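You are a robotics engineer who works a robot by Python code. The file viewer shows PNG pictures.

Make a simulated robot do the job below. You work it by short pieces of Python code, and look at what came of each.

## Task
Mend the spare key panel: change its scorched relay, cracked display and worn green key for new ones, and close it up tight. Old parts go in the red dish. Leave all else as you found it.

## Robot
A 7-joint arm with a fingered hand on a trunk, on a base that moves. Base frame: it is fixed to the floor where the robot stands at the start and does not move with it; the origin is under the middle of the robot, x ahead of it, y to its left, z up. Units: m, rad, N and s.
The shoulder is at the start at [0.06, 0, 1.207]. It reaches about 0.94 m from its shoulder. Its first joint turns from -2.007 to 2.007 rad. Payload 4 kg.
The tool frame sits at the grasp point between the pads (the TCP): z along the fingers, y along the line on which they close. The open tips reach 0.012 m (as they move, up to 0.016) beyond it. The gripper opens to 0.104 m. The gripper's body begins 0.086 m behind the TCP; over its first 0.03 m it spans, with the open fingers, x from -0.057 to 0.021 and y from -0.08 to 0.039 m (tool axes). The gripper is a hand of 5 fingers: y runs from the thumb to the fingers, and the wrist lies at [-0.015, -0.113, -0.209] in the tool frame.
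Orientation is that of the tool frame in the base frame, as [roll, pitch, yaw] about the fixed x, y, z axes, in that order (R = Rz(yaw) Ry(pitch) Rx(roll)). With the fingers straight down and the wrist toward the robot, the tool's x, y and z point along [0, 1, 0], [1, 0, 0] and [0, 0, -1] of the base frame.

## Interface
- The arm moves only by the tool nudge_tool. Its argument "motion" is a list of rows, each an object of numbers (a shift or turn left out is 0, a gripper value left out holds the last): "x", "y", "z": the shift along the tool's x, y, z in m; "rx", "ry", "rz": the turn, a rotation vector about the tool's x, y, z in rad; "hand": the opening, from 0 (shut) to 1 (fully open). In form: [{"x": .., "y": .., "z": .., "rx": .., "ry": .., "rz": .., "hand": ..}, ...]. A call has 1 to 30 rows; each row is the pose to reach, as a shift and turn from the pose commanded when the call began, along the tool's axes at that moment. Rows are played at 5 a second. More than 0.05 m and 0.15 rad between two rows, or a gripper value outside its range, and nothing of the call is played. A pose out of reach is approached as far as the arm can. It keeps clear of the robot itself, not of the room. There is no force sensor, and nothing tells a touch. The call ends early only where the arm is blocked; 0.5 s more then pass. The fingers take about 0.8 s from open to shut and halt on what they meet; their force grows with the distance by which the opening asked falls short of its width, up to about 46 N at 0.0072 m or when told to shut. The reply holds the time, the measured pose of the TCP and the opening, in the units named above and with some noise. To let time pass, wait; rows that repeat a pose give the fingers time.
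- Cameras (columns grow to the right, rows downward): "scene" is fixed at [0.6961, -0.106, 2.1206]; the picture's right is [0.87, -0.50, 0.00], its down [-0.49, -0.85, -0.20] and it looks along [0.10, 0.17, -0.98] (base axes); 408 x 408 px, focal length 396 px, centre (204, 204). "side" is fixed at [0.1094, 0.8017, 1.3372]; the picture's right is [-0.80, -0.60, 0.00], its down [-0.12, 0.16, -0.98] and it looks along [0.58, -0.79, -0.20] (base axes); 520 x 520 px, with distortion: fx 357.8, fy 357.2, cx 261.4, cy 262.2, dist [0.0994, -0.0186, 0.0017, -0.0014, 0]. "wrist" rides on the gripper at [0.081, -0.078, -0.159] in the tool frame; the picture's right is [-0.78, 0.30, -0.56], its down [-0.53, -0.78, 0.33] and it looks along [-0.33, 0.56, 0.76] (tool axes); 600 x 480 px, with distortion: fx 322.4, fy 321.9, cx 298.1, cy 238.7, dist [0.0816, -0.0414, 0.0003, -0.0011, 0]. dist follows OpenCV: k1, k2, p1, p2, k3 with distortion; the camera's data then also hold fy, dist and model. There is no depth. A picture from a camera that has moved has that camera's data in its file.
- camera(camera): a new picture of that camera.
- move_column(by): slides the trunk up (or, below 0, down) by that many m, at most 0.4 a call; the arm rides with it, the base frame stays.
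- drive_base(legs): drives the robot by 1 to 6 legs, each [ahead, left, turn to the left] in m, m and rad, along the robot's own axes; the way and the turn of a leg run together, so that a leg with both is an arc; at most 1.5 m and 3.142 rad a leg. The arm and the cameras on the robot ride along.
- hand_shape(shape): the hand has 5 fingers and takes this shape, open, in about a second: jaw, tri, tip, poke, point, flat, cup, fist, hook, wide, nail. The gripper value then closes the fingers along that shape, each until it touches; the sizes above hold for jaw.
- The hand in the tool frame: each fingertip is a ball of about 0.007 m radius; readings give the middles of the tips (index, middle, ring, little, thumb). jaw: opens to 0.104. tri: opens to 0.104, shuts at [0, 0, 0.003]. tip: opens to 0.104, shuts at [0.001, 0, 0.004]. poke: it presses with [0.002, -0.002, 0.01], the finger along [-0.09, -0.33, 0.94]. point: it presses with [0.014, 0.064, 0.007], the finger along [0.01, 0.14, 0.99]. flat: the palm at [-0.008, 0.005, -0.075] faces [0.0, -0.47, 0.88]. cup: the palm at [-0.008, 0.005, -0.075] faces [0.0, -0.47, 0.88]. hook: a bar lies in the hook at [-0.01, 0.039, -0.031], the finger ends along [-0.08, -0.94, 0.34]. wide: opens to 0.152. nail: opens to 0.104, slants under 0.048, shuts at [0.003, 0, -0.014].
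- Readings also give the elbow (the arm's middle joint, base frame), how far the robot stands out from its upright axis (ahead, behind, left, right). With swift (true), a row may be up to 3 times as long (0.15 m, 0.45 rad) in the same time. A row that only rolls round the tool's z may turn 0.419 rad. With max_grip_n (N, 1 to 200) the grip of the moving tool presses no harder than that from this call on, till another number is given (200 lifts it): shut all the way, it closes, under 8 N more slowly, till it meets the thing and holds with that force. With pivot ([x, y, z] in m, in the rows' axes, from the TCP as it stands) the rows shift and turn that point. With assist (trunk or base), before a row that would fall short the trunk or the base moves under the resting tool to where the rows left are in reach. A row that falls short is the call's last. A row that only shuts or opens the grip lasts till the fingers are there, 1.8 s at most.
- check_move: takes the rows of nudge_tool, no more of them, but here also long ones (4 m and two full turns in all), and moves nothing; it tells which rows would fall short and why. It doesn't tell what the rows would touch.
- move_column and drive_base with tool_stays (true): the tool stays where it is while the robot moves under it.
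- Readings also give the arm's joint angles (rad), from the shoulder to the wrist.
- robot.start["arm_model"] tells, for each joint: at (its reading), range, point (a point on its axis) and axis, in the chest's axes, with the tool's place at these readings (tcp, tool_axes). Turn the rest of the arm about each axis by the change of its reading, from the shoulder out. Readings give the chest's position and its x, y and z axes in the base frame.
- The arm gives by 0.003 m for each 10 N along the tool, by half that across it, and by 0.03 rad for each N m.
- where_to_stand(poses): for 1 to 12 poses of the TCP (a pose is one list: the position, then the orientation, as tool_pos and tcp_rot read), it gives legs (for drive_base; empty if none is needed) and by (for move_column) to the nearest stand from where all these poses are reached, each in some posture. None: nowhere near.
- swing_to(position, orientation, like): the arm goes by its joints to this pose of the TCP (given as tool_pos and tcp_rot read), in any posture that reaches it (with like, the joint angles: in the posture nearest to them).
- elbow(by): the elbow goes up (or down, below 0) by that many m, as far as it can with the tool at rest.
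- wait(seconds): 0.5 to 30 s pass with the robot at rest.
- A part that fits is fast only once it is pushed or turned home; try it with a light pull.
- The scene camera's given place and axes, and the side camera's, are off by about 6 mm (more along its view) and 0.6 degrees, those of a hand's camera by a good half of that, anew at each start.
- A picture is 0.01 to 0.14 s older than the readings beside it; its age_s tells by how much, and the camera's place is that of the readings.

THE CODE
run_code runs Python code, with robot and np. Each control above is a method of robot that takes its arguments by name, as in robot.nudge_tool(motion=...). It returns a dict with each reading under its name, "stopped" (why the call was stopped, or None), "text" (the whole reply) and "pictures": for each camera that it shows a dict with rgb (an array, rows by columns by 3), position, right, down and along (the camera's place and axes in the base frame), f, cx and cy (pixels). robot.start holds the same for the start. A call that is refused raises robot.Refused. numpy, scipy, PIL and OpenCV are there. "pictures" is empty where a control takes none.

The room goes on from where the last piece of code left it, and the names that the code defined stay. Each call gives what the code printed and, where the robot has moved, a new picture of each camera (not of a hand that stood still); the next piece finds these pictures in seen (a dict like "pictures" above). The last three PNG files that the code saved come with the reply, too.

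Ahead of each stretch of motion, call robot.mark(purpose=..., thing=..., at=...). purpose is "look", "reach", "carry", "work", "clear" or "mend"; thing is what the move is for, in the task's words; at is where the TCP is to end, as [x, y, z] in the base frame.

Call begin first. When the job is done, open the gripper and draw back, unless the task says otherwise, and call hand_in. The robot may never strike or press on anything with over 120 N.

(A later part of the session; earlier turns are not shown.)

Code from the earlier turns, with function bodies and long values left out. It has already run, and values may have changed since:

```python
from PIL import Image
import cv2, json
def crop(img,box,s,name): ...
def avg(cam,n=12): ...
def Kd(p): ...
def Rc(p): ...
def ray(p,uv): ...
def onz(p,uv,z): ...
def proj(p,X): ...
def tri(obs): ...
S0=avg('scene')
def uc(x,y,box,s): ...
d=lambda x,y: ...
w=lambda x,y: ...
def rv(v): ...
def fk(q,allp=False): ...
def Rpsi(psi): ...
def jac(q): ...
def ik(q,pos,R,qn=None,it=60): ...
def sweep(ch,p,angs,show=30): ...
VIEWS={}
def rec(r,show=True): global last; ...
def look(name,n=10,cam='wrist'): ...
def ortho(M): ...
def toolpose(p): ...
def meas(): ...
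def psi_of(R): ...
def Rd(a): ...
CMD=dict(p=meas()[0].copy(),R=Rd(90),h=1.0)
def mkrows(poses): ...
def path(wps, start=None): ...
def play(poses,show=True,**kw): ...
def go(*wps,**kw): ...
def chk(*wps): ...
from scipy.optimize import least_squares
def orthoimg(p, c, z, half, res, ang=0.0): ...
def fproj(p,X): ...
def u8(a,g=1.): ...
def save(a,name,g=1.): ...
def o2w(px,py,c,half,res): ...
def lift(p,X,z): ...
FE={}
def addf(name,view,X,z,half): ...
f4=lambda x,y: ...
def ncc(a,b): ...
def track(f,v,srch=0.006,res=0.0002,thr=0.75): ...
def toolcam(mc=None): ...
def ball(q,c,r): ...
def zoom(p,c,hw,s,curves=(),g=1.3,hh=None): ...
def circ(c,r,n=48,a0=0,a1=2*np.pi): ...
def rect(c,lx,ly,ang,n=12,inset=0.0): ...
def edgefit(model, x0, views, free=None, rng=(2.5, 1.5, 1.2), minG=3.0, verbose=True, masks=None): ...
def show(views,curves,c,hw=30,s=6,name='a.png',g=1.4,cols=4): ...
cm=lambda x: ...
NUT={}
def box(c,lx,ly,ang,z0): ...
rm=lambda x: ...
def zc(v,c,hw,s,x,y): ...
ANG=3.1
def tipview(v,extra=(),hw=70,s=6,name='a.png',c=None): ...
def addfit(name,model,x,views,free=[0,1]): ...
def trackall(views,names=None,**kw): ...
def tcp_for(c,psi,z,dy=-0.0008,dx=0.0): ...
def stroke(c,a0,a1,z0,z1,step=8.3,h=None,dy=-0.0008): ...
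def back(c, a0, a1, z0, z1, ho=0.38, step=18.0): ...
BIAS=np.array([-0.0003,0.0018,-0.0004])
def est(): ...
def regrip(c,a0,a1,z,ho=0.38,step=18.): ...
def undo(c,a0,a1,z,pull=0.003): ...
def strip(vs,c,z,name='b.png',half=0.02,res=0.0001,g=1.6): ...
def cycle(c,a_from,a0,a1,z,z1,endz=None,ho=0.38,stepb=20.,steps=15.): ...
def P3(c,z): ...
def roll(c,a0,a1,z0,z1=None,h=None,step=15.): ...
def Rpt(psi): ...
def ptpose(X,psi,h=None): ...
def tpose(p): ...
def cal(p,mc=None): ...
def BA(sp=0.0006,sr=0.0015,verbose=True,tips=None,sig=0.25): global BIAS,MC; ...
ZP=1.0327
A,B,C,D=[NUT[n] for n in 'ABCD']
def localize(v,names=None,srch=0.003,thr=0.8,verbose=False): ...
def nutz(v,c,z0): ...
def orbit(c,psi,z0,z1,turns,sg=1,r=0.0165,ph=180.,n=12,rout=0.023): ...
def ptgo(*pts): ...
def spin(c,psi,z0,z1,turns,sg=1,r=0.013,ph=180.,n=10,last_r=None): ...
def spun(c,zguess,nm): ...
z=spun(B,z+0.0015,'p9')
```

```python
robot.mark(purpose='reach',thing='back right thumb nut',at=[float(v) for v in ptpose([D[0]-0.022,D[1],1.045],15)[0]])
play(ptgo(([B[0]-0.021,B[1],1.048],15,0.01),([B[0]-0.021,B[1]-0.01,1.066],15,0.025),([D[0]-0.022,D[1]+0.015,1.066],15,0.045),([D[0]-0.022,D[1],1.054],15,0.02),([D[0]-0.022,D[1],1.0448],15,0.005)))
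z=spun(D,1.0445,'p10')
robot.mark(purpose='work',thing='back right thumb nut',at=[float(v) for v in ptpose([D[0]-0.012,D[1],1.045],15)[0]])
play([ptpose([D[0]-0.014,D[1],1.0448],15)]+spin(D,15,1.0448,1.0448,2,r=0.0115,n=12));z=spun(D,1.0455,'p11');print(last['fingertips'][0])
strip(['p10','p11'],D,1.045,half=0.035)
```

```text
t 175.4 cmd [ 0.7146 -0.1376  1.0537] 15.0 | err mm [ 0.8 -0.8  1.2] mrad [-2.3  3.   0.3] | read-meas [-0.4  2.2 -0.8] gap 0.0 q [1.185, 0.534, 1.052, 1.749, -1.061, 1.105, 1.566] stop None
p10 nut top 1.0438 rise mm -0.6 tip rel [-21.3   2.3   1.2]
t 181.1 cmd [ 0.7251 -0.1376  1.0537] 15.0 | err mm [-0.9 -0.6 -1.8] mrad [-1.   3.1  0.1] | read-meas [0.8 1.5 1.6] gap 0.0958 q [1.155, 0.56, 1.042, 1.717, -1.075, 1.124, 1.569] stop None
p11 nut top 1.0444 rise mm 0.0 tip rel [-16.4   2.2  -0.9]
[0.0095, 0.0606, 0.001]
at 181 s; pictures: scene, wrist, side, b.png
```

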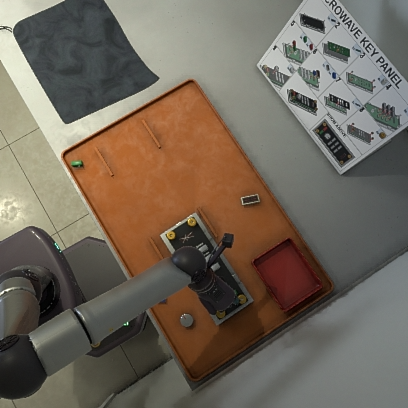

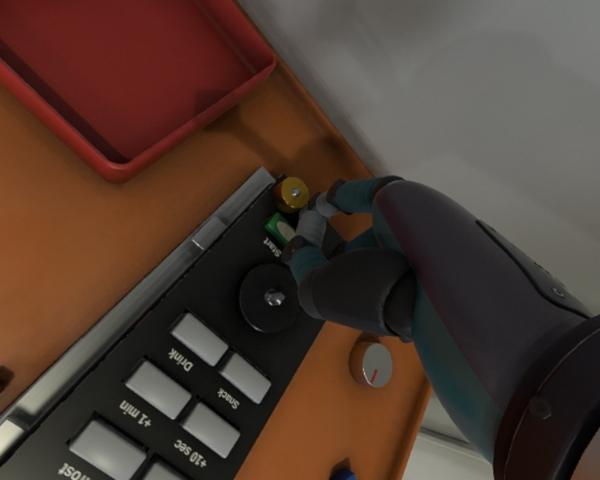

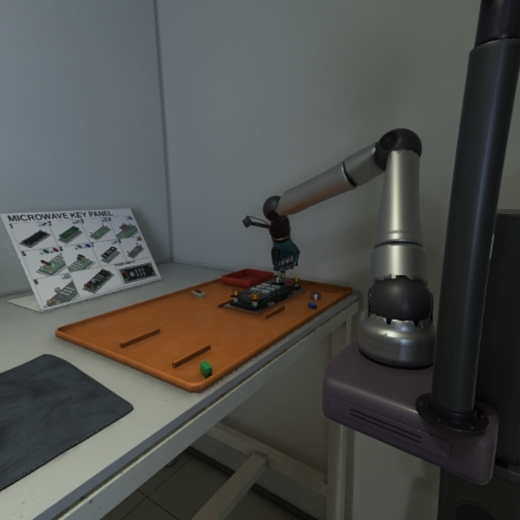

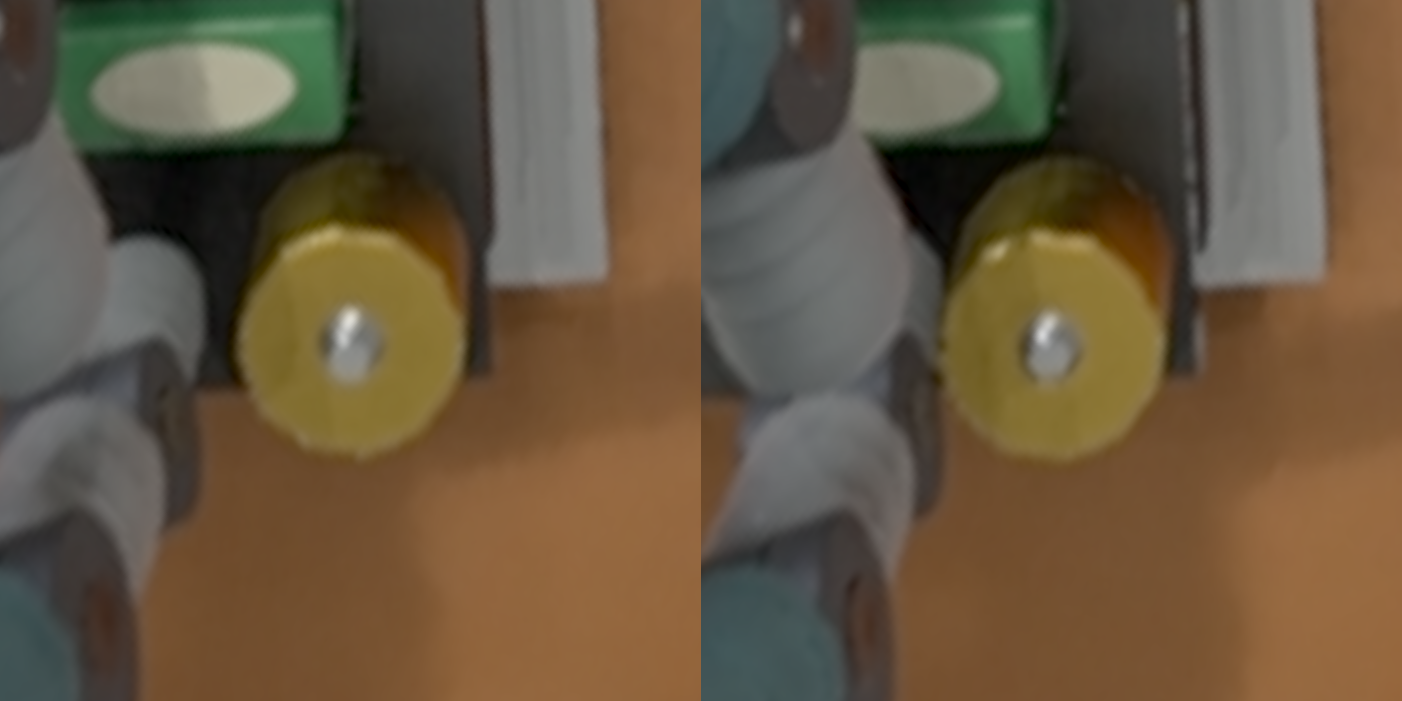

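```python
names=['p11']
for k in range(3):
    play(spin(D,15,1.0445,1.0445,3 if z<1.0462 else 2,r=0.011,n=10));nm='p12_%d'%k;z=spun(D,z+0.001,nm);names.append(nm)
    if z>1.0474:break
strip(names,D,1.045,half=0.018)
```

```text
t 187.8 cmd [ 0.7256 -0.1376  1.0534] 15.0 | err mm [ 2.5 -1.7  4.2] mrad [-25.  -13.4   4.7] | read-meas [-0.1  2.   1.2] gap 0.0958 q [1.152, 0.55, 1.044, 1.723, -1.093, 1.115, 1.583] stop None
p12_0 nut top 1.0449 rise mm 0.5 tip rel [-9.2  0.   6. ]
t 194.5 cmd [ 0.7256 -0.1376  1.0534] 15.0 | err mm [3.4 0.5 4.5] mrad [-20.7 -14.5  11.8] | read-meas [ 1.1  2.7 -0.5] gap 0.0 q [1.147, 0.545, 1.035, 1.723, -1.084, 1.107, 1.578] stop None
p12_1 nut top 1.0448 rise mm 0.4 tip rel [-1.5  2.   6.8]
t 201.2 cmd [ 0.7256 -0.1376  1.0534] 15.0 | err mm [3.3 0.1 4.7] mrad [-21.3 -14.8  11.7] | read-meas [ 1.1  2.7 -0.6] gap 0.0 q [1.152, 0.548, 1.042, 1.723, -1.087, 1.11, 1.578] stop None
p12_2 nut top 1.0449 rise mm 0.5 tip rel [-3.1  2.6  7.5]
at 201 s; pictures: scene, wrist, side, b.png
```

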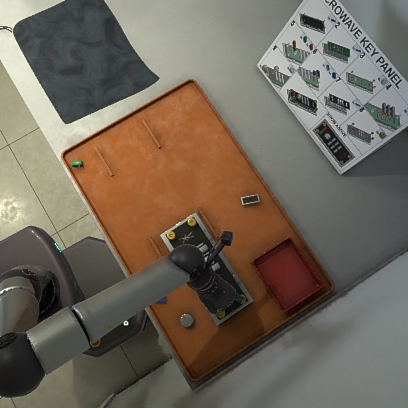

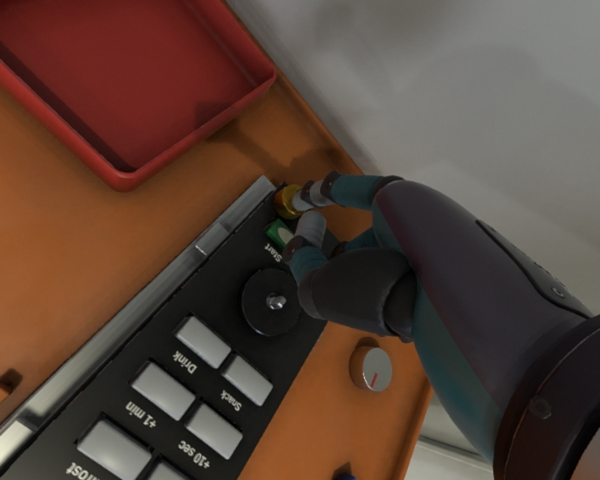

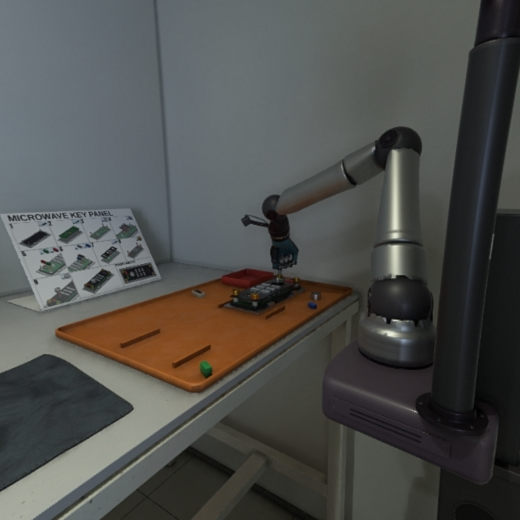

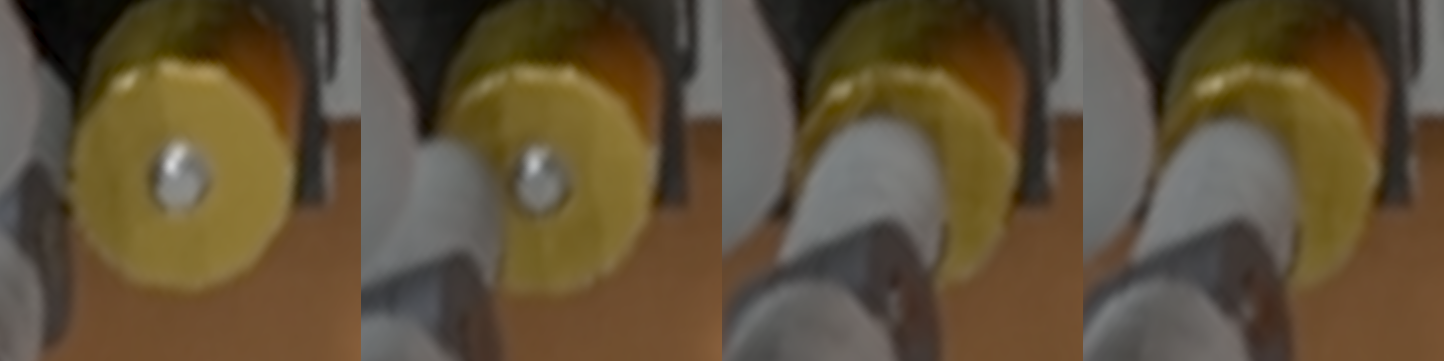

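```python
def hop(c,psi,zlow,side,sg=1,r=0.011,zhi=1.0462):
    # one round from 180 deg (panel frame); the key zone is 73..148 (side D) or 32..107 (side C)
    if side=='D': pts=[(a,r,zlow) for a in(212,244,276,308,340,12,42)]+[(66,0.0165,zlow+0.001),(88,0.0205,zhi),(118,0.021,zhi),(148,0.0205,zhi-0.001),(166,0.0185,zlow),(180,r+0.002,zlow)]
    else: pts=[(a,r,zlow) for a in(212,244,276,308,340,5)]+[(24,0.0165,zlow+0.001),(44,0.0205,zhi),(76,0.021,zhi),(108,0.0205,zhi-0.001),(126,0.0185,zlow),(148,r+0.002,zlow),(180,r,zlow)]
    if sg<0:  # mirror image of the other side's round
        pts=[(180-a,rr,zz) for a,rr,zz in hoppts('C' if side=='D' else 'D',zlow,r,zhi)]
    return [ptpose([c[0]+rr*np.cos(np.radians(a+ANG)),c[1]+rr*np.sin(np.radians(a+ANG)),zz],psi) for a,rr,zz in pts]
def tiprel(c,z):
    tp,R=tpose(VIEWS[LASTV]);return tp+R@last['fingertips'][0]-P3(c,z)
robot.mark(purpose='mend',thing='back right thumb nut',at=[float(v) for v in ptpose([D[0]-0.021,D[1],1.041],15)[0]])
play(ptgo(([D[0]-0.010,D[1],1.055],15,0.006),([D[0]-0.022,D[1]-0.002,1.052],15,0.012),([D[0]-0.021,D[1]-0.002,1.0412],15,0.006)))
robot.mark(purpose='work',thing='back right thumb nut',at=[float(v) for v in ptpose([D[0]-0.013,D[1],1.042],15)[0]])
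play([ptpose([D[0]-0.013,D[1]-0.001,1.0412],15)]+hop(D,15,1.0412,'D')+hop(D,15,1.0414,'D'));z=spun(D,1.0455,'p13')
strip(['p12_0','p13'],D,1.045,half=0.035)
```

```text
t 202.9 cmd [ 0.7156 -0.1396  1.0501] 15.0 | err mm [ 0.2 -0.3  1.1] mrad [-1.7  2.5  2.2] | read-meas [-0.3  0.5 -0.6] gap 0.0959 q [1.189, 0.546, 1.052, 1.751, -1.075, 1.103, 1.571] stop None
t 208.8 cmd [ 0.7236 -0.1383  1.0503] 15.0 | err mm [-1.1  0.6  1.4] mrad [-2.8  2.6 -2.9] | read-meas [ 0.4  1.8 -0.6] gap 0.0959 q [1.157, 0.56, 1.038, 1.73, -1.079, 1.117, 1.58] stop None
p13 nut top 1.0458 rise mm 1.4 tip rel [-17.1   4.   -3.9]
at 209 s; pictures: scene, wrist, side, b.png
```

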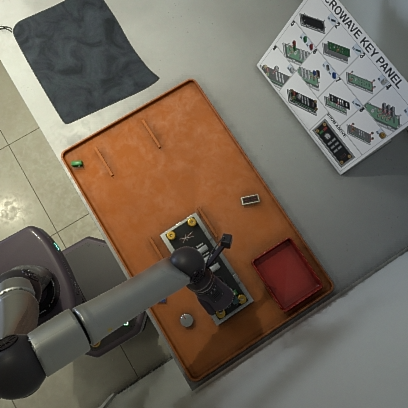

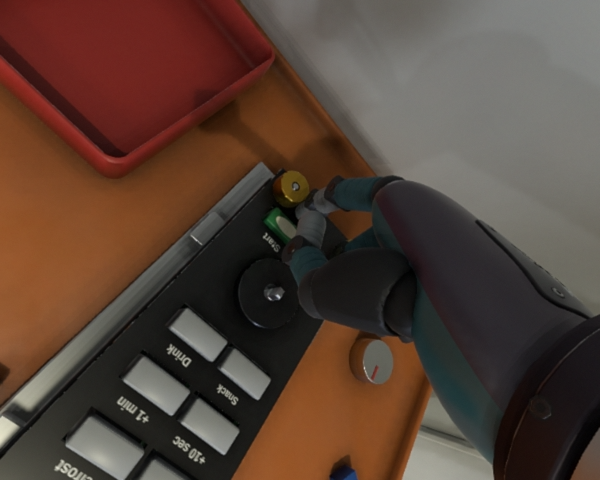

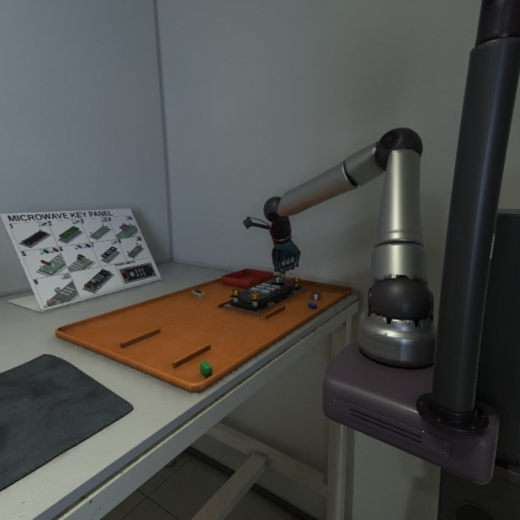

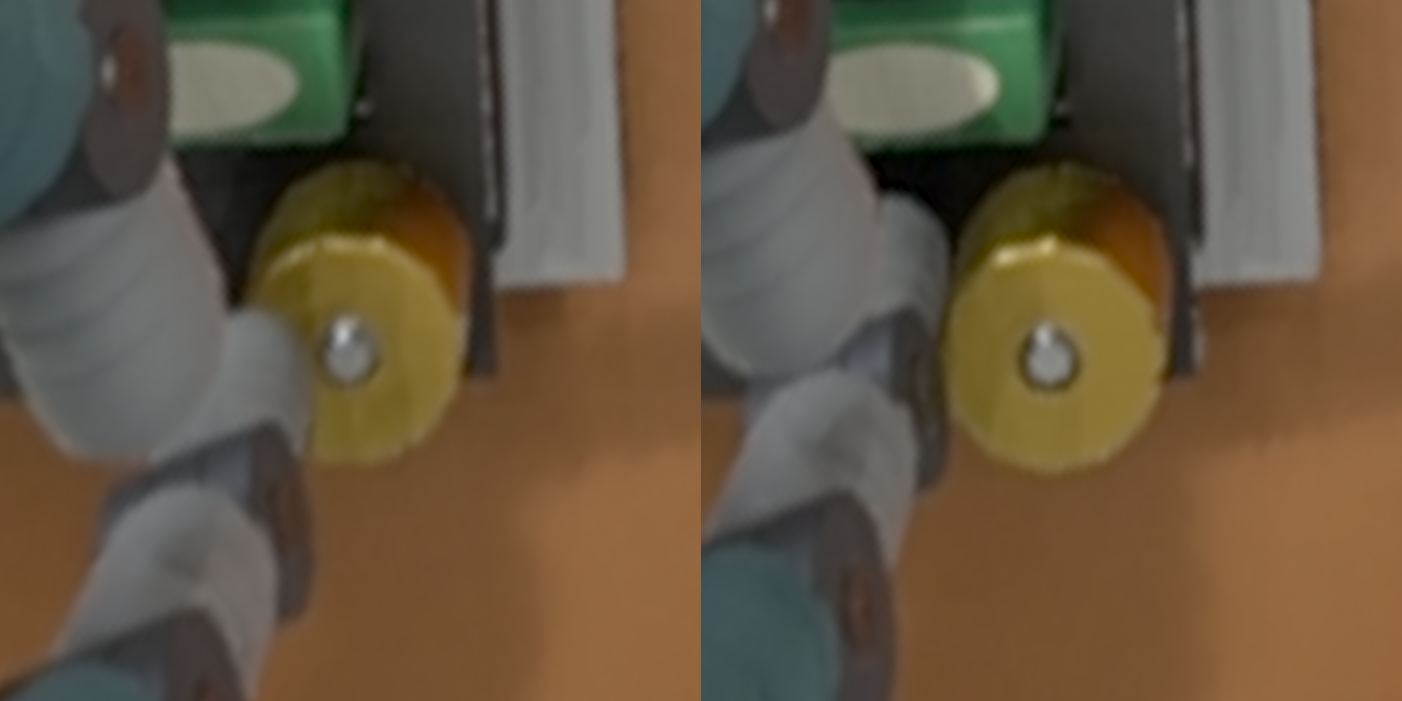

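```python
def spun(c,zguess,nm):
    global TR
    look(nm,6);localize(nm);z=nutz(nm,c,zguess);tp,R=tpose(VIEWS[nm]);TR=tp+R@last['fingertips'][0]-P3(c,z)
    print(nm,'nut top',round(z,4),'tip rel',np.round(TR*1e3,1));return z
def tipok(): return TR[2]<-0.001 and np.hypot(*TR[:2])>0.0135
names=['p13']
for k in range(3):
    zl=max(1.0412,z-0.004)
    play(hop(D,15,zl,'D')+hop(D,15,zl+0.0003,'D'));nm='p14_%d'%k;z=spun(D,z+0.0009,nm);names.append(nm)
    if not tipok() or z>1.0478:break
strip(names,D,1.045,half=0.018)
```

```text
t 214.3 cmd [ 0.7236 -0.1383  1.051 ] 15.0 | err mm [-1.7  1.6  0.6] mrad [-4.7  2.8 -2.1] | read-meas [-0.2  0.8 -0.6] gap 0.0959 q [1.152, 0.552, 1.03, 1.73, -1.07, 1.112, 1.576] stop None
p14_0 nut top 1.0462 tip rel [-18.2   5.4  -4.1]
t 220.0 cmd [ 0.7236 -0.1383  1.0514] 15.0 | err mm [-0.7  0.3 -0.6] mrad [-0.7  2.2 -1.4] | read-meas [-1.6  1.8  1.2] gap 0.0959 q [1.162, 0.56, 1.045, 1.728, -1.077, 1.121, 1.576] stop None
p14_1 nut top 1.0466 tip rel [-18.2   4.3  -4.5]
t 225.8 cmd [ 0.7236 -0.1383  1.0517] 15.0 | err mm [-1.2  0.7  0.5] mrad [-1.8  1.8 -3.8] | read-meas [-0.7  1.9  0.2] gap 0.0959 q [1.157, 0.56, 1.042, 1.726, -1.079, 1.121, 1.58] stop None
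p14_2 nut top 1.0471 tip rel [-17.8   4.7  -4.5]
at 226 s; pictures: scene, wrist, side, b.png
```

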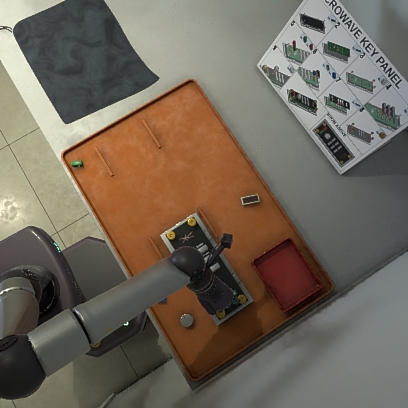

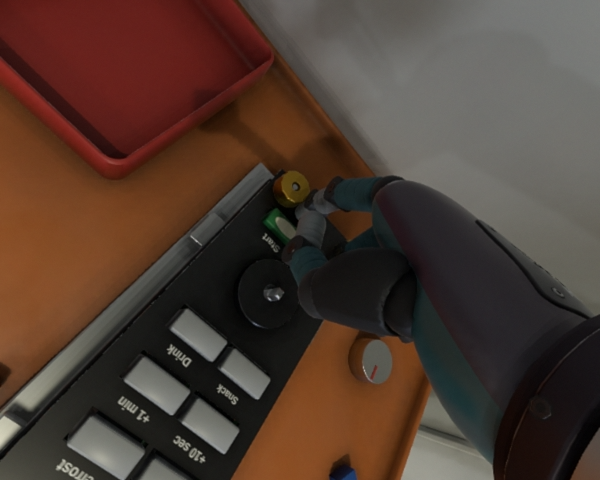

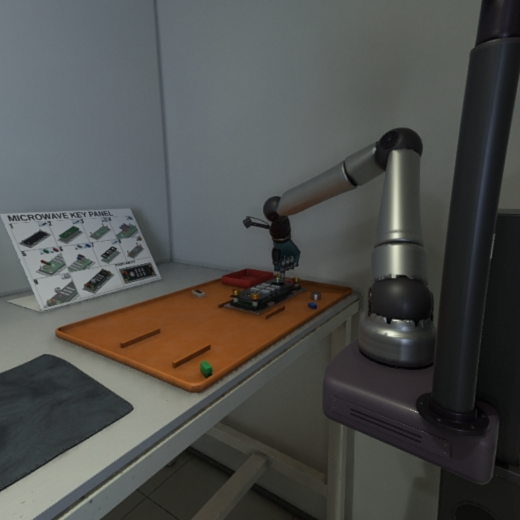

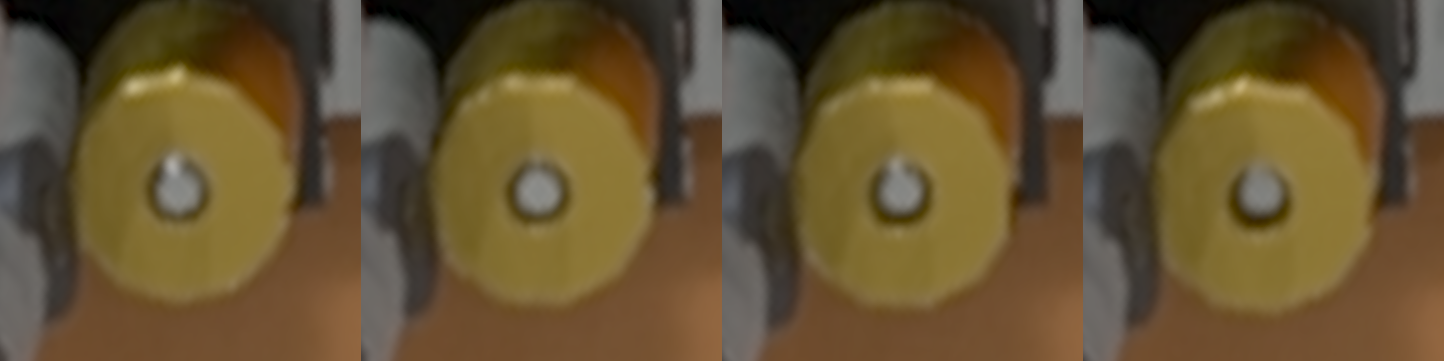

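```python
def wave(c,psi,zlo,zhi,turns,key,sg=1,r=0.0105,n=12):
    out=[]
    for i in range(1,int(turns*n)+1):
        a=180+sg*360*i/n;w=max(0,np.cos(np.radians(a-key)));zz=zlo+(zhi-zlo)*min(1,1.6*w)
        out.append(ptpose([c[0]+r*np.cos(np.radians(a)),c[1]+r*np.sin(np.radians(a)),zz],psi))
    return out
names=['p14_2']
for k in range(2):
    play(wave(D,15,1.0432,1.0450,2,112));nm='p15_%d'%k;z=spun(D,z+0.0009,nm);names.append(nm)
    if not tipok() or (z>1.0479 and abs(TR[1])<0.0015):break
strip(names,D,1.045,half=0.018)
```

```text
t 231.3 cmd [ 0.7261 -0.1376  1.0531] 15.0 | err mm [-0.9 -0.1 -0.9] mrad [-2.9  2.6 -4. ] | read-meas [-0.2  1.5  0.7] gap 0.0959 q [1.143, 0.559, 1.03, 1.716, -1.07, 1.122, 1.573] stop None
p15_0 nut top 1.0487 tip rel [-17.5   2.4  -5.4]
t 237.8 cmd [ 0.7261 -0.1376  1.0531] 15.0 | err mm [ 0.8 -1.2  0.1] mrad [-1.5  1.4  1.5] | read-meas [-0.4  1.6 -0.7] gap 0.0 q [1.154, 0.565, 1.044, 1.714, -1.079, 1.126, 1.571] stop None
p15_1 nut top 1.0523 tip rel [-9.2  0.2 -8.7]
at 238 s; pictures: scene, wrist, side, b.png
```

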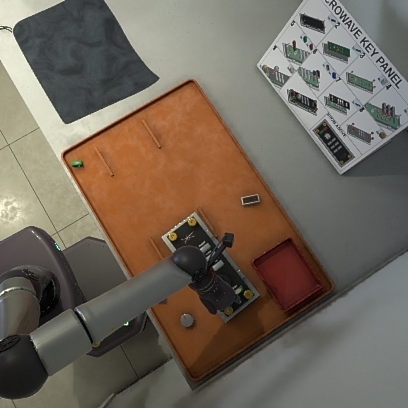

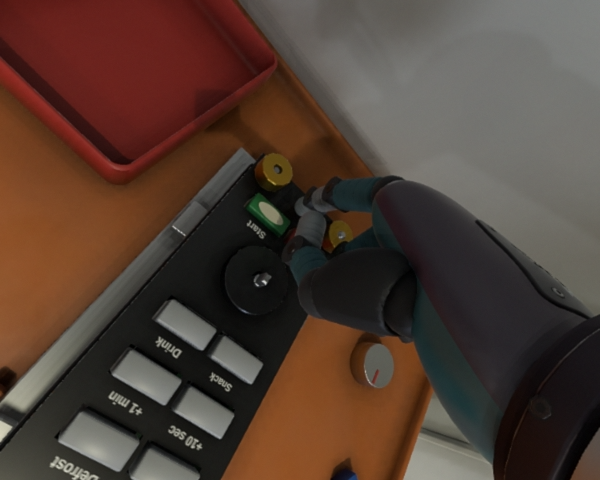

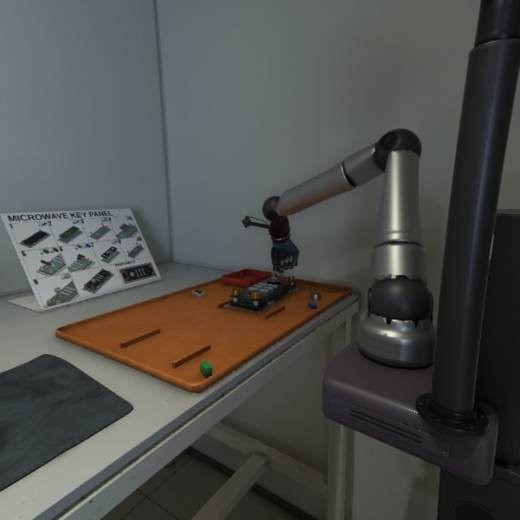

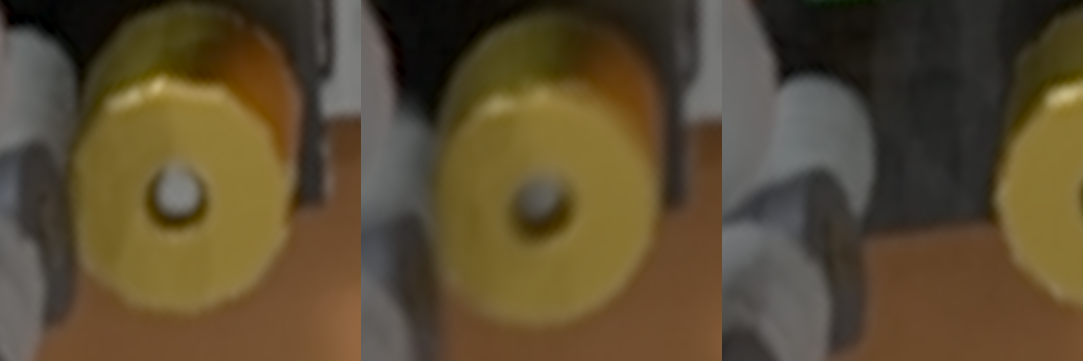

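```python
def R2(a): a=np.radians(a);return np.array([[np.cos(a),-np.sin(a)],[np.sin(a),np.cos(a)]])
PAN0=np.array([*np.mean([NUT[n][:2] for n in 'ABCD'],0),ANG]);PAN=PAN0.copy()
def loc(X,pan=None):
    pan=PAN if pan is None else pan;X=np.array(X,float);X[...,:2]=(X[...,:2]-pan[:2])@R2(pan[2]);return X
def wor(X,pan=None):
    pan=PAN if pan is None else pan;X=np.array(X,float);X[...,:2]=X[...,:2]@R2(pan[2]).T+pan[:2];return X
NL={n:loc(NUT[n][:3]) for n in 'ABCD'};print(PAN0,NL)
# templates in the panel's own frame
TPL={}
def addtpl(n,view,Xl,half,pan=None,res=0.0002):
    pan=PAN if pan is None else pan;X=wor(Xl,pan)
    TPL[n]=dict(X=np.array(Xl,float),half=np.array(half),im=cv2.GaussianBlur(orthoimg(cal(VIEWS[view]),X,X[2],tuple(half),res,np.radians(pan[2])),(0,0),2.5))
for n,v in dict(half='p1',defr='b1',s10='c1',m1='k0',snack='k0',drink='k0',start='k3',stop='k3',crack='b1').items():
    f=FE[n];v=v if v in f['obs'] else f['ref'];addtpl(n,v,loc(f['X']),f['half'],PAN0)
def ttrack(n,v,pan,srch,res=0.0002,thr=0.75):
    t=TPL[n];p=cal(VIEWS[v]);X=wor(t['X'],pan);uv=fproj(p,X)[0]
    if not(8<uv[0]<592 and 8<uv[1]<472):return None
    a=cv2.GaussianBlur(orthoimg(p,X,X[2],tuple(t['half']+srch),res,np.radians(pan[2])),(0,0),2.5);d,mx=ncc(a,t['im'])
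    if d is None or mx<thr:return None
    return fproj(p,wor(t['X']+[d[0]*res,-d[1]*res,0],pan))[0]
USE=list(TPL)
def panfit(v,pan0=None,srchs=(0.004,0.002),names=None,verbose=True,sxy=0.01,sth=3.):
    p=VIEWS[v];st=p['st'];tp,R=toolpose(p);rd=np.array(st['tool_pos'])-BIAS-tp
    p['e']=np.r_[rd/2,0,0,0];pan0=PAN.copy() if pan0 is None else np.array(pan0,float);pan=pan0.copy()
    for sr in srchs:
        obs=[(n,ttrack(n,v,pan,sr)) for n in (names or USE)];obs=[o for o in obs if o[1] is not None]
        if not obs:print('no marks');return pan
        def res(x):
            p['e']=x[:6];pp=np.r_[x[6:8],x[8]*1e3]
            return np.concatenate([(x[:3]-rd/2)/0.00045,x[3:6]/0.0013,(pp-pan0)/[sxy,sxy,sth],(fproj(cal(p),wor([TPL[n]['X'] for n,_ in obs],pp))-np.array([o[1] for o in obs])).ravel()/0.25])
        s=least_squares(res,np.r_[p['e'],pan[:2],pan[2]*1e-3],x_scale=1e-3,loss='soft_l1');p['e']=s.x[:6].copy();pan=np.r_[s.x[6:8],s.x[8]*1e3]
    p['pan']=pan
    if verbose:print(v,'panel',np.round(pan[:2]*1e3,1),round(pan[2],2),[o[0] for o in obs],'rms',round(float(np.sqrt((s.fun[9:]**2).mean())*.25),2))
    return pan
for v in('p1','p3','p4','p6','p7','p9','p10','p11','p12_2','p13','p14_2','p15_0'):panfit(v,PAN0)
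look('q0',10);VIEWS['q0']['e']=np.zeros(6)
S1=avg('scene')
ims=[u8(orthoimg(cal(VIEWS[v]),(0.735,-0.10),ZP,(0.08,0.13),0.0003),1.4) for v in('p14_2','q0')]
Image.fromarray(np.hstack(ims)).save('a.png')
Image.fromarray(np.hstack([u8(orthoimg(p,(0.735,-0.07),1.02,(0.15,0.24),0.0005),1.2) for p in(S0,S1)])).save('b.png')
```

```text
[ 0.7272 -0.0767  3.1   ] {'A': array([-0.0324,  0.121 ,  1.0442]), 'B': array([0.0332, 0.1208, 1.0442]), 'C': array([-0.0333, -0.1208,  1.0442]), 'D': array([ 0.0324, -0.121 ,  1.0442])}
p1 panel [726.4 -76.9] 2.92 ['half', 'defr', 's10', 'm1', 'snack', 'stop', 'crack'] rms 0.24
p3 panel [726.8 -76.2] 2.91 ['half', 'defr', 's10', 'm1', 'snack', 'drink', 'stop', 'crack'] rms 0.25
p4 panel [727.6 -76.6] 2.82 ['half', 'defr', 's10', 'm1', 'snack', 'drink', 'stop', 'crack'] rms 0.25
p6 panel [726.9 -76.8] 3.01 ['defr', 's10', 'm1', 'start'] rms 0.16
p7 panel [727.6 -77.6] 3.09 ['defr', 'm1', 'start'] rms 0.12
p9 panel [727.9 -77.4] 3.04 ['defr', 's10', 'm1', 'snack', 'start'] rms 0.19
p10 panel [727.2 -77.3] 2.9 ['defr', 's10', 'm1', 'snack', 'drink', 'start'] rms 0.11
p11 panel [727.  -76.6] 2.95 ['s10', 'm1', 'snack', 'drink', 'start'] rms 0.07
p12_2 panel [728.  -76.5] 3.01 ['s10', 'm1', 'snack', 'drink', 'start'] rms 0.06
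p13 panel [728.1 -76.9] 2.98 ['s10', 'm1', 'snack', 'drink', 'start'] rms 0.07
p14_2 panel [727.1 -76.9] 3.05 ['s10', 'm1', 'snack', 'drink', 'start'] rms 0.08
p15_0 panel [727.5 -76.6] 2.71 ['s10', 'm1', 'snack', 'drink', 'start'] rms 0.07
at 238 s; pictures: a.png, b.png
```

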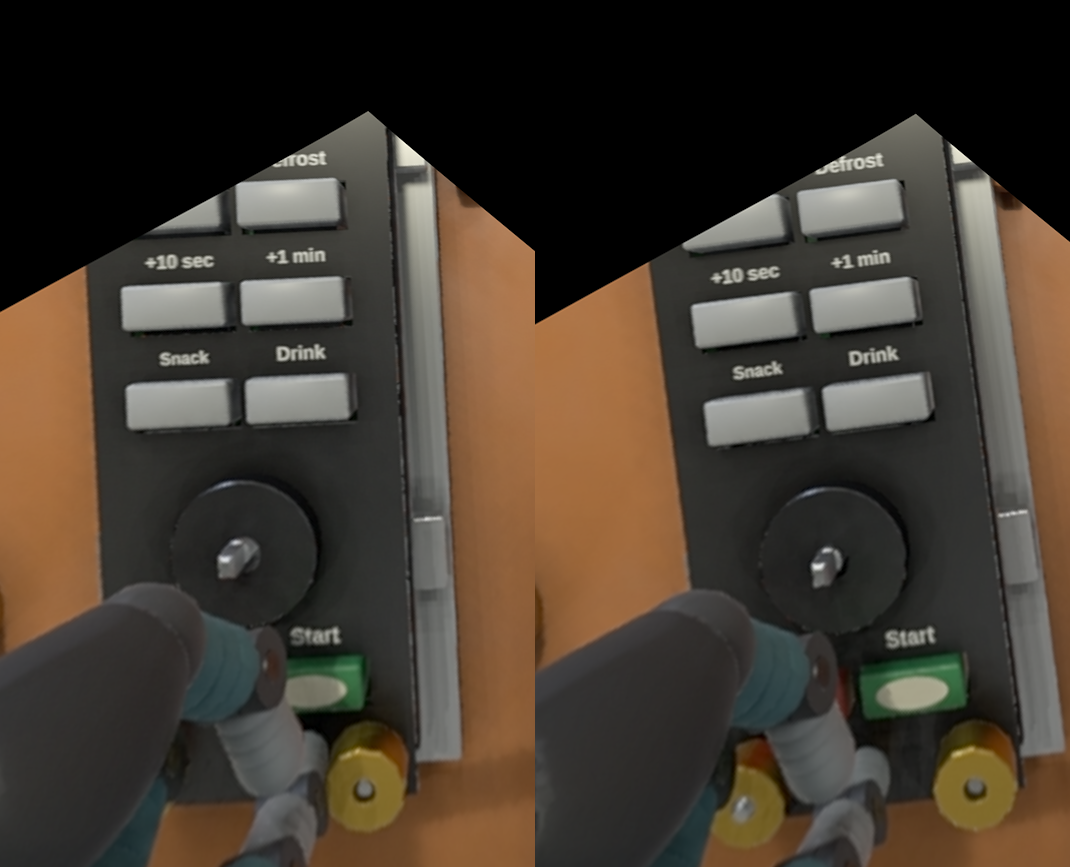

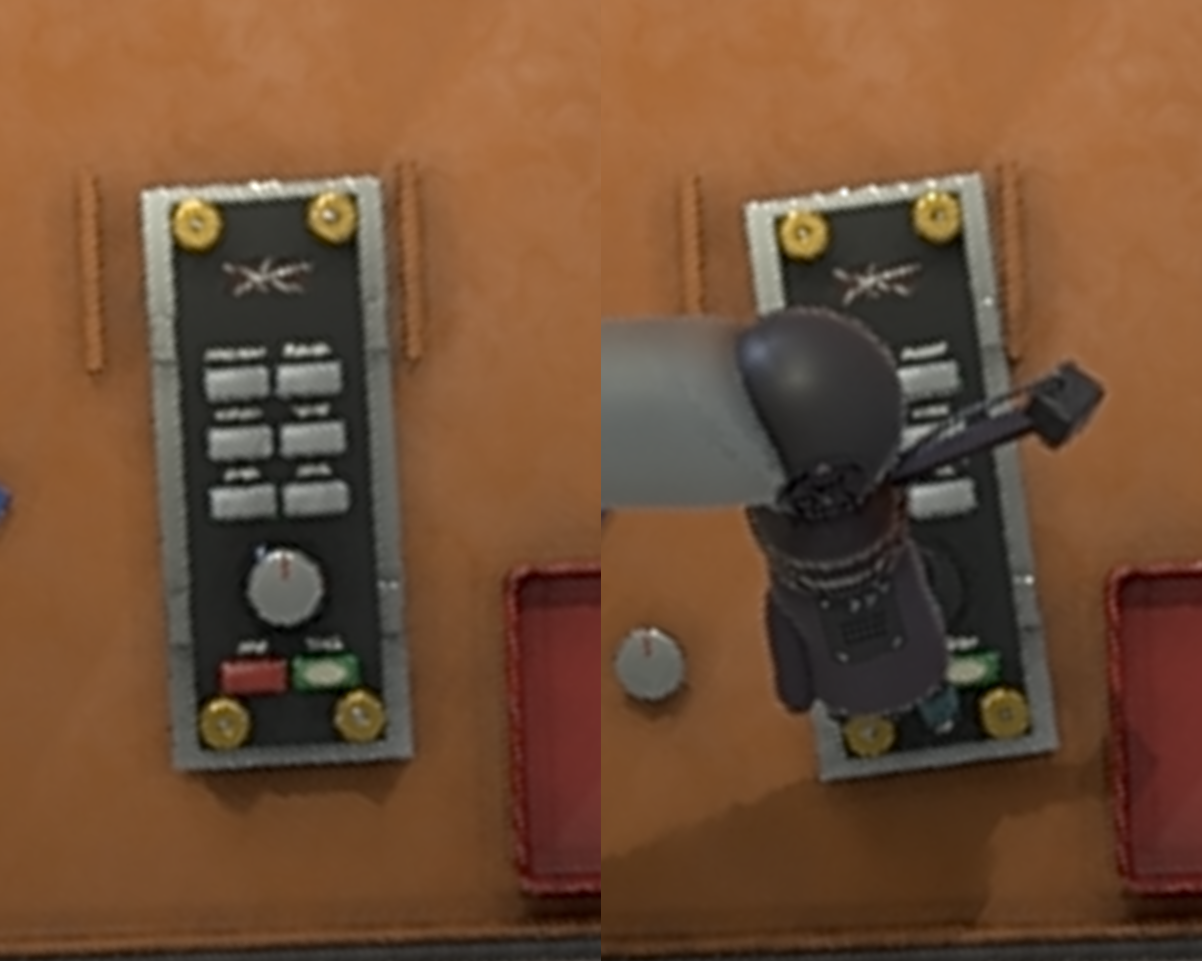

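```python
PAN=panfit('q0',[0.7395,-0.0775,7.6],srchs=(0.006,0.003,0.002))
def nuts():
    return [wor(NL[n]) for n in 'ABCD']
for n,(sx,sy) in dict(A=(-1,1),B=(1,1),C=(-1,-1),D=(1,-1)).items(): NL[n]=np.array([sx*0.0328,sy*0.1209,1.0442])
A,B,C,D=nuts();print(A,B,C,D)
print(edgefit(cm,[D[0],D[1],1.0483,0.0113],['q0'],free=[0,1],rng=(4,2,1.2)))
show(['q0'],[circ(P3(D,1.0483),0.0113),circ(C,0.0113)],P3((C+D)/2,1.045),hw=80,s=6)
```

```text
q0 panel [738.6 -79.2] 7.57 ['s10', 'm1', 'snack', 'drink', 'start'] rms 0.07
[0.6901 0.0363 1.0442] [0.7552 0.045  1.0442] [ 0.722  -0.2034  1.0442] [ 0.787  -0.1947  1.0442]
fit [ 0.7873 -0.1945  1.0483  0.0113] n 47 med 0.29
[ 0.7873 -0.1945  1.0483  0.0113]
at 238 s; pictures: a.png
```

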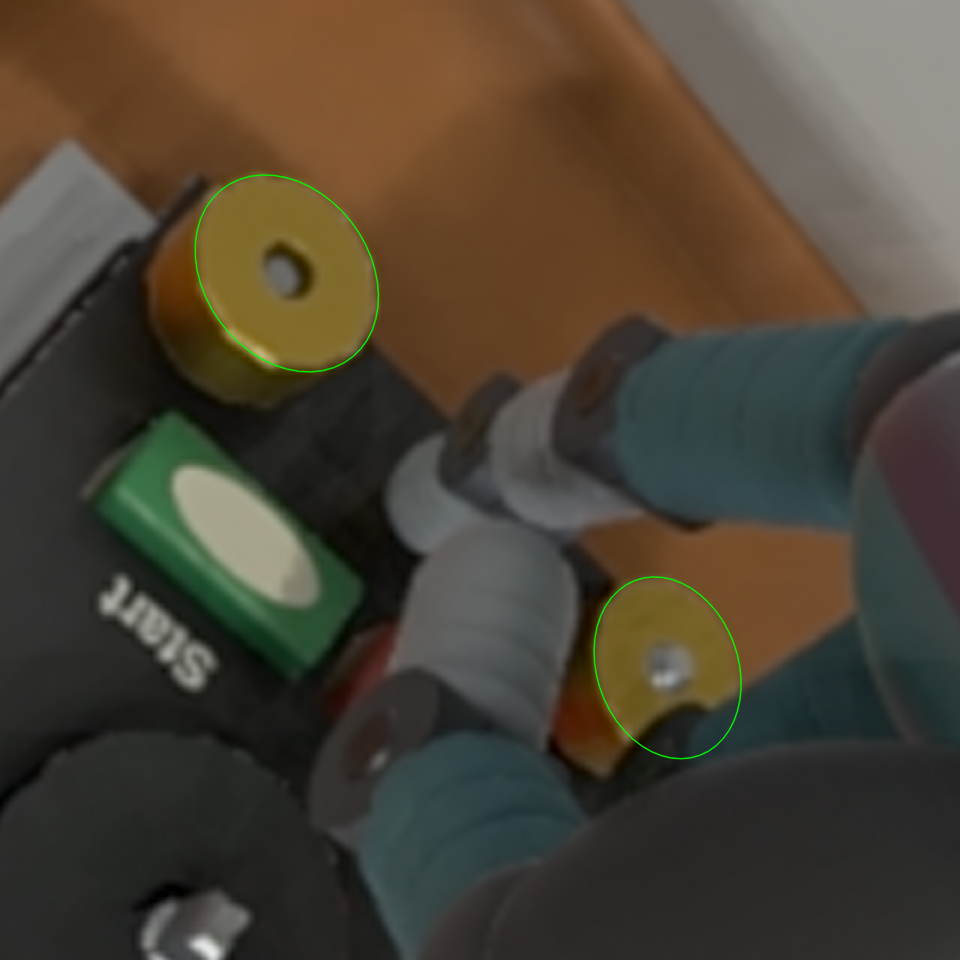

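```python
robot.mark(purpose='reach',thing='back right thumb nut',at=[D[0],D[1],1.0485])
go((CMD['p']+[0,0,0.02],None,None,0.015),([D[0]-0.02,D[1]+0.02,1.10],10,None,0.03))
r=rec(robot.hand_shape(shape='tri'),False);CMD['h']=1.0
go((P3(D,1.075),5,0.42,0.018),(P3(D,1.058),5,0.36,0.012),(P3(D,1.0487),5,0.33,0.005))
look('d2');PAN=panfit('d2',sxy=0.0005,sth=0.15);A,B,C,D=nuts()
robot.mark(purpose='work',thing='back right thumb nut',at=[D[0],D[1],1.053])
play([(P3(D,1.0487),Rd(5),0.0)]+roll(D,5,45,1.0487,step=14)+[(P3(D,1.051),Rd(45),None),(P3(D,1.053),Rd(45),None)],max_grip_n=8)
look('d3');print((est()-CMD['p'])[2],last['fingertips'])
Image.fromarray(np.hstack([tipview('d2',[circ(P3(D,1.0483),0.0113)],hw=55,s=6,name=None),tipview('d3',[circ(P3(D,1.0483),0.0113)],hw=55,s=6,name=None)])).save('a.png')
```

```text
t 239.4 cmd [ 0.767  -0.1747  1.1   ] 10.0 | err mm [ 0.3  0.4 -0.4] mrad [0.4 5.2 1.4] | read-meas [-1.3  2.1 -0.1] gap 0.0 q [1.023, 0.593, 0.967, 1.524, -1.171, 1.248, 1.606] stop None
t 242.4 cmd [ 0.787  -0.1947  1.0487] 5.0 | err mm [ 0.3 -2.3  0.4] mrad [-2.4  3.1  2.6] | read-meas [ 1.   2.5 -1.2] gap 0.0314 q [0.932, 0.731, 0.878, 1.456, -1.26, 1.255, 1.726] stop None
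d2 panel [738.5 -79.1] 7.56 ['start', 'stop'] rms 0.09
t 245.1 cmd [ 0.7869 -0.1947  1.053 ] 45.0 | err mm [0.8 0.3 0.3] mrad [-1.3 -2.9  2.4] | read-meas [ 0.6  0.4 -0.9] gap 0.0111 q [1.246, 0.716, 1.089, 1.621, -1.274, 0.82, 1.096] stop None
0.0001564056577887385 [[0.0083, 0.0111, 0.0054], [-0.0089, 0.0134, 0.0026], [-0.0252, -0.005, -0.0657], [-0.0372, -0.0041, -0.07], [0.0001, -0.0174, 0.0033]]
at 245 s; pictures: scene, wrist, side, a.png
```

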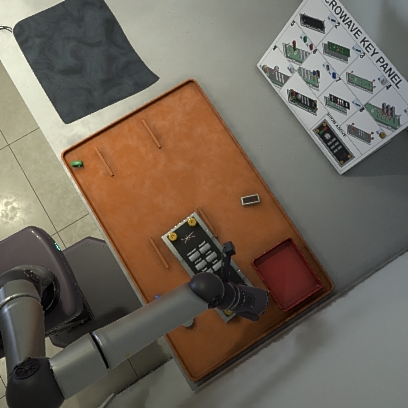

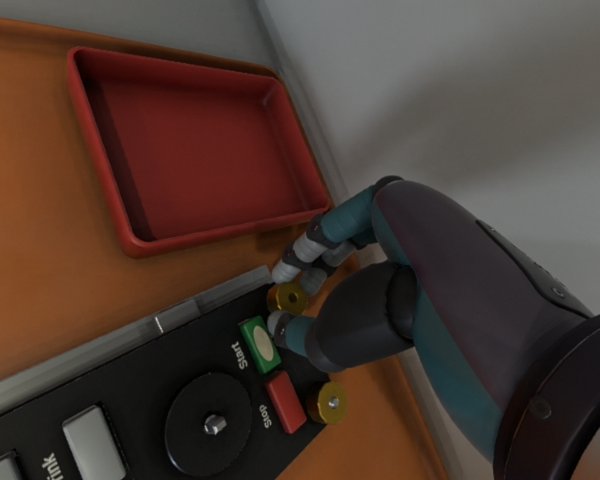

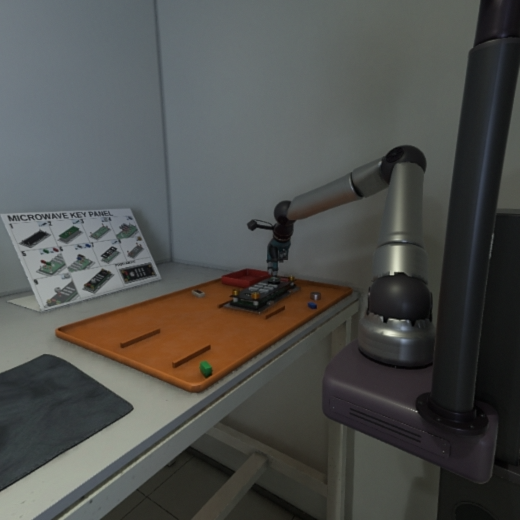

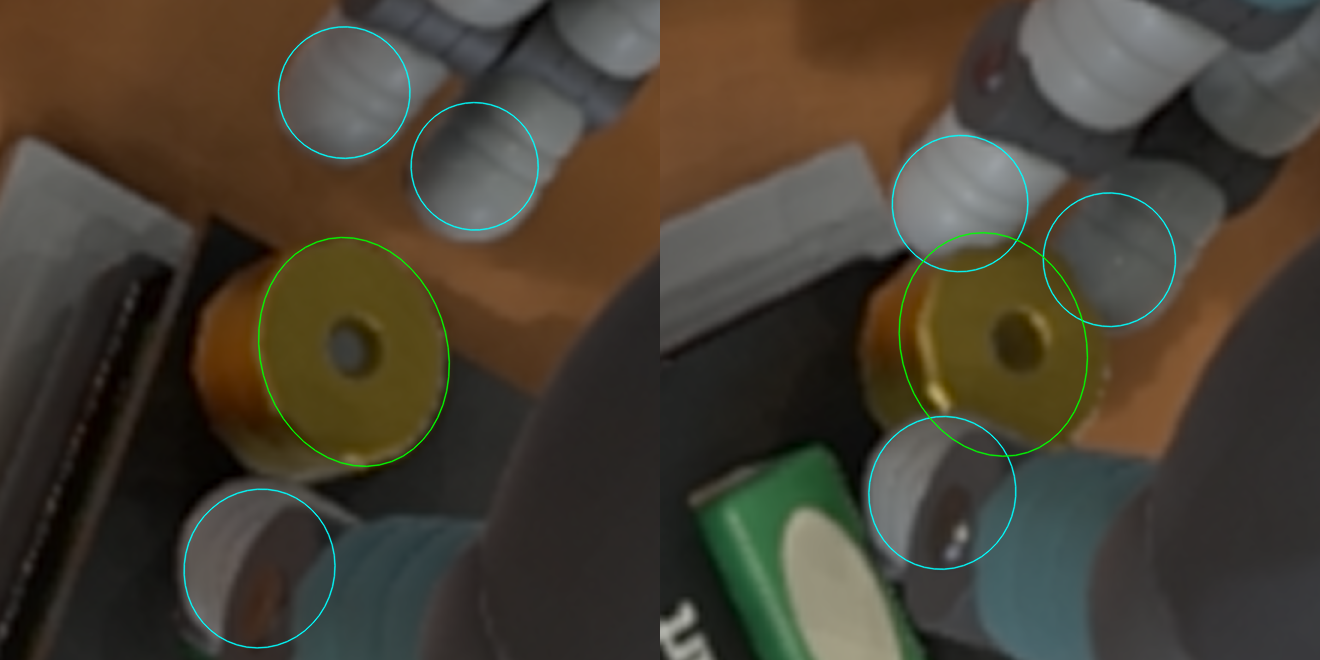

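```python
SP={'D':np.array([0.845,-0.055]),'C':np.array([0.645,-0.245]),'A':np.array([0.675,0.135]),'B':np.array([0.755,0.145])}
def park(n,psi,c,name):
    s=SP[n];robot.mark(purpose='carry',thing=name,at=[s[0],s[1],1.009])
    d=(s-c[:2]);d/=np.linalg.norm(d)
    go((P3(c,1.066),None,None,0.007),(P3(c[:2]+0.015*d,1.074),None,None,0.02),(P3(s-0.012*d,1.06),psi,None,0.035),(P3(s,1.035),psi,None,0.025),(P3(s,1.015),psi,None,0.012),(P3(s,1.0088),psi,None,0.004))
    robot.mark(purpose='clear',thing=name,at=[s[0],s[1],1.04])
    play([(CMD['p'],CMD['R'],0.24),(CMD['p'],CMD['R'],0.36)]+path([(P3(s,1.02),None,0.36,0.012),(P3(s,1.04),None,0.36,0.02)],start=(CMD['p'],CMD['R'],0.36)))
    look('park'+n)
park('D',40,D,'back right thumb nut')
tipview('parkD',[circ(P3(SP['D'],1.0085),0.0113)],hw=80,s=5)
```

```text
t 248.0 cmd [ 0.845  -0.055   1.0088] 40.0 | err mm [ 0.1 -0.8  0.7] mrad [-2.6  1.   2.7] | read-meas [-0.3  3.1 -0.2] gap 0.0113 q [0.819, 0.764, 0.967, 1.62, -1.41, 0.998, 1.56] stop None
t 250.2 cmd [ 0.845 -0.055  1.04 ] 40.0 | err mm [ 0.3  1.1 -0.5] mrad [0.1 0.4 1.6] | read-meas [-0.3  1.  -1.8] gap 0.0382 q [0.833, 0.719, 0.995, 1.588, -1.339, 1.028, 1.491] stop None
at 250 s; pictures: scene, wrist, side, a.png
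```

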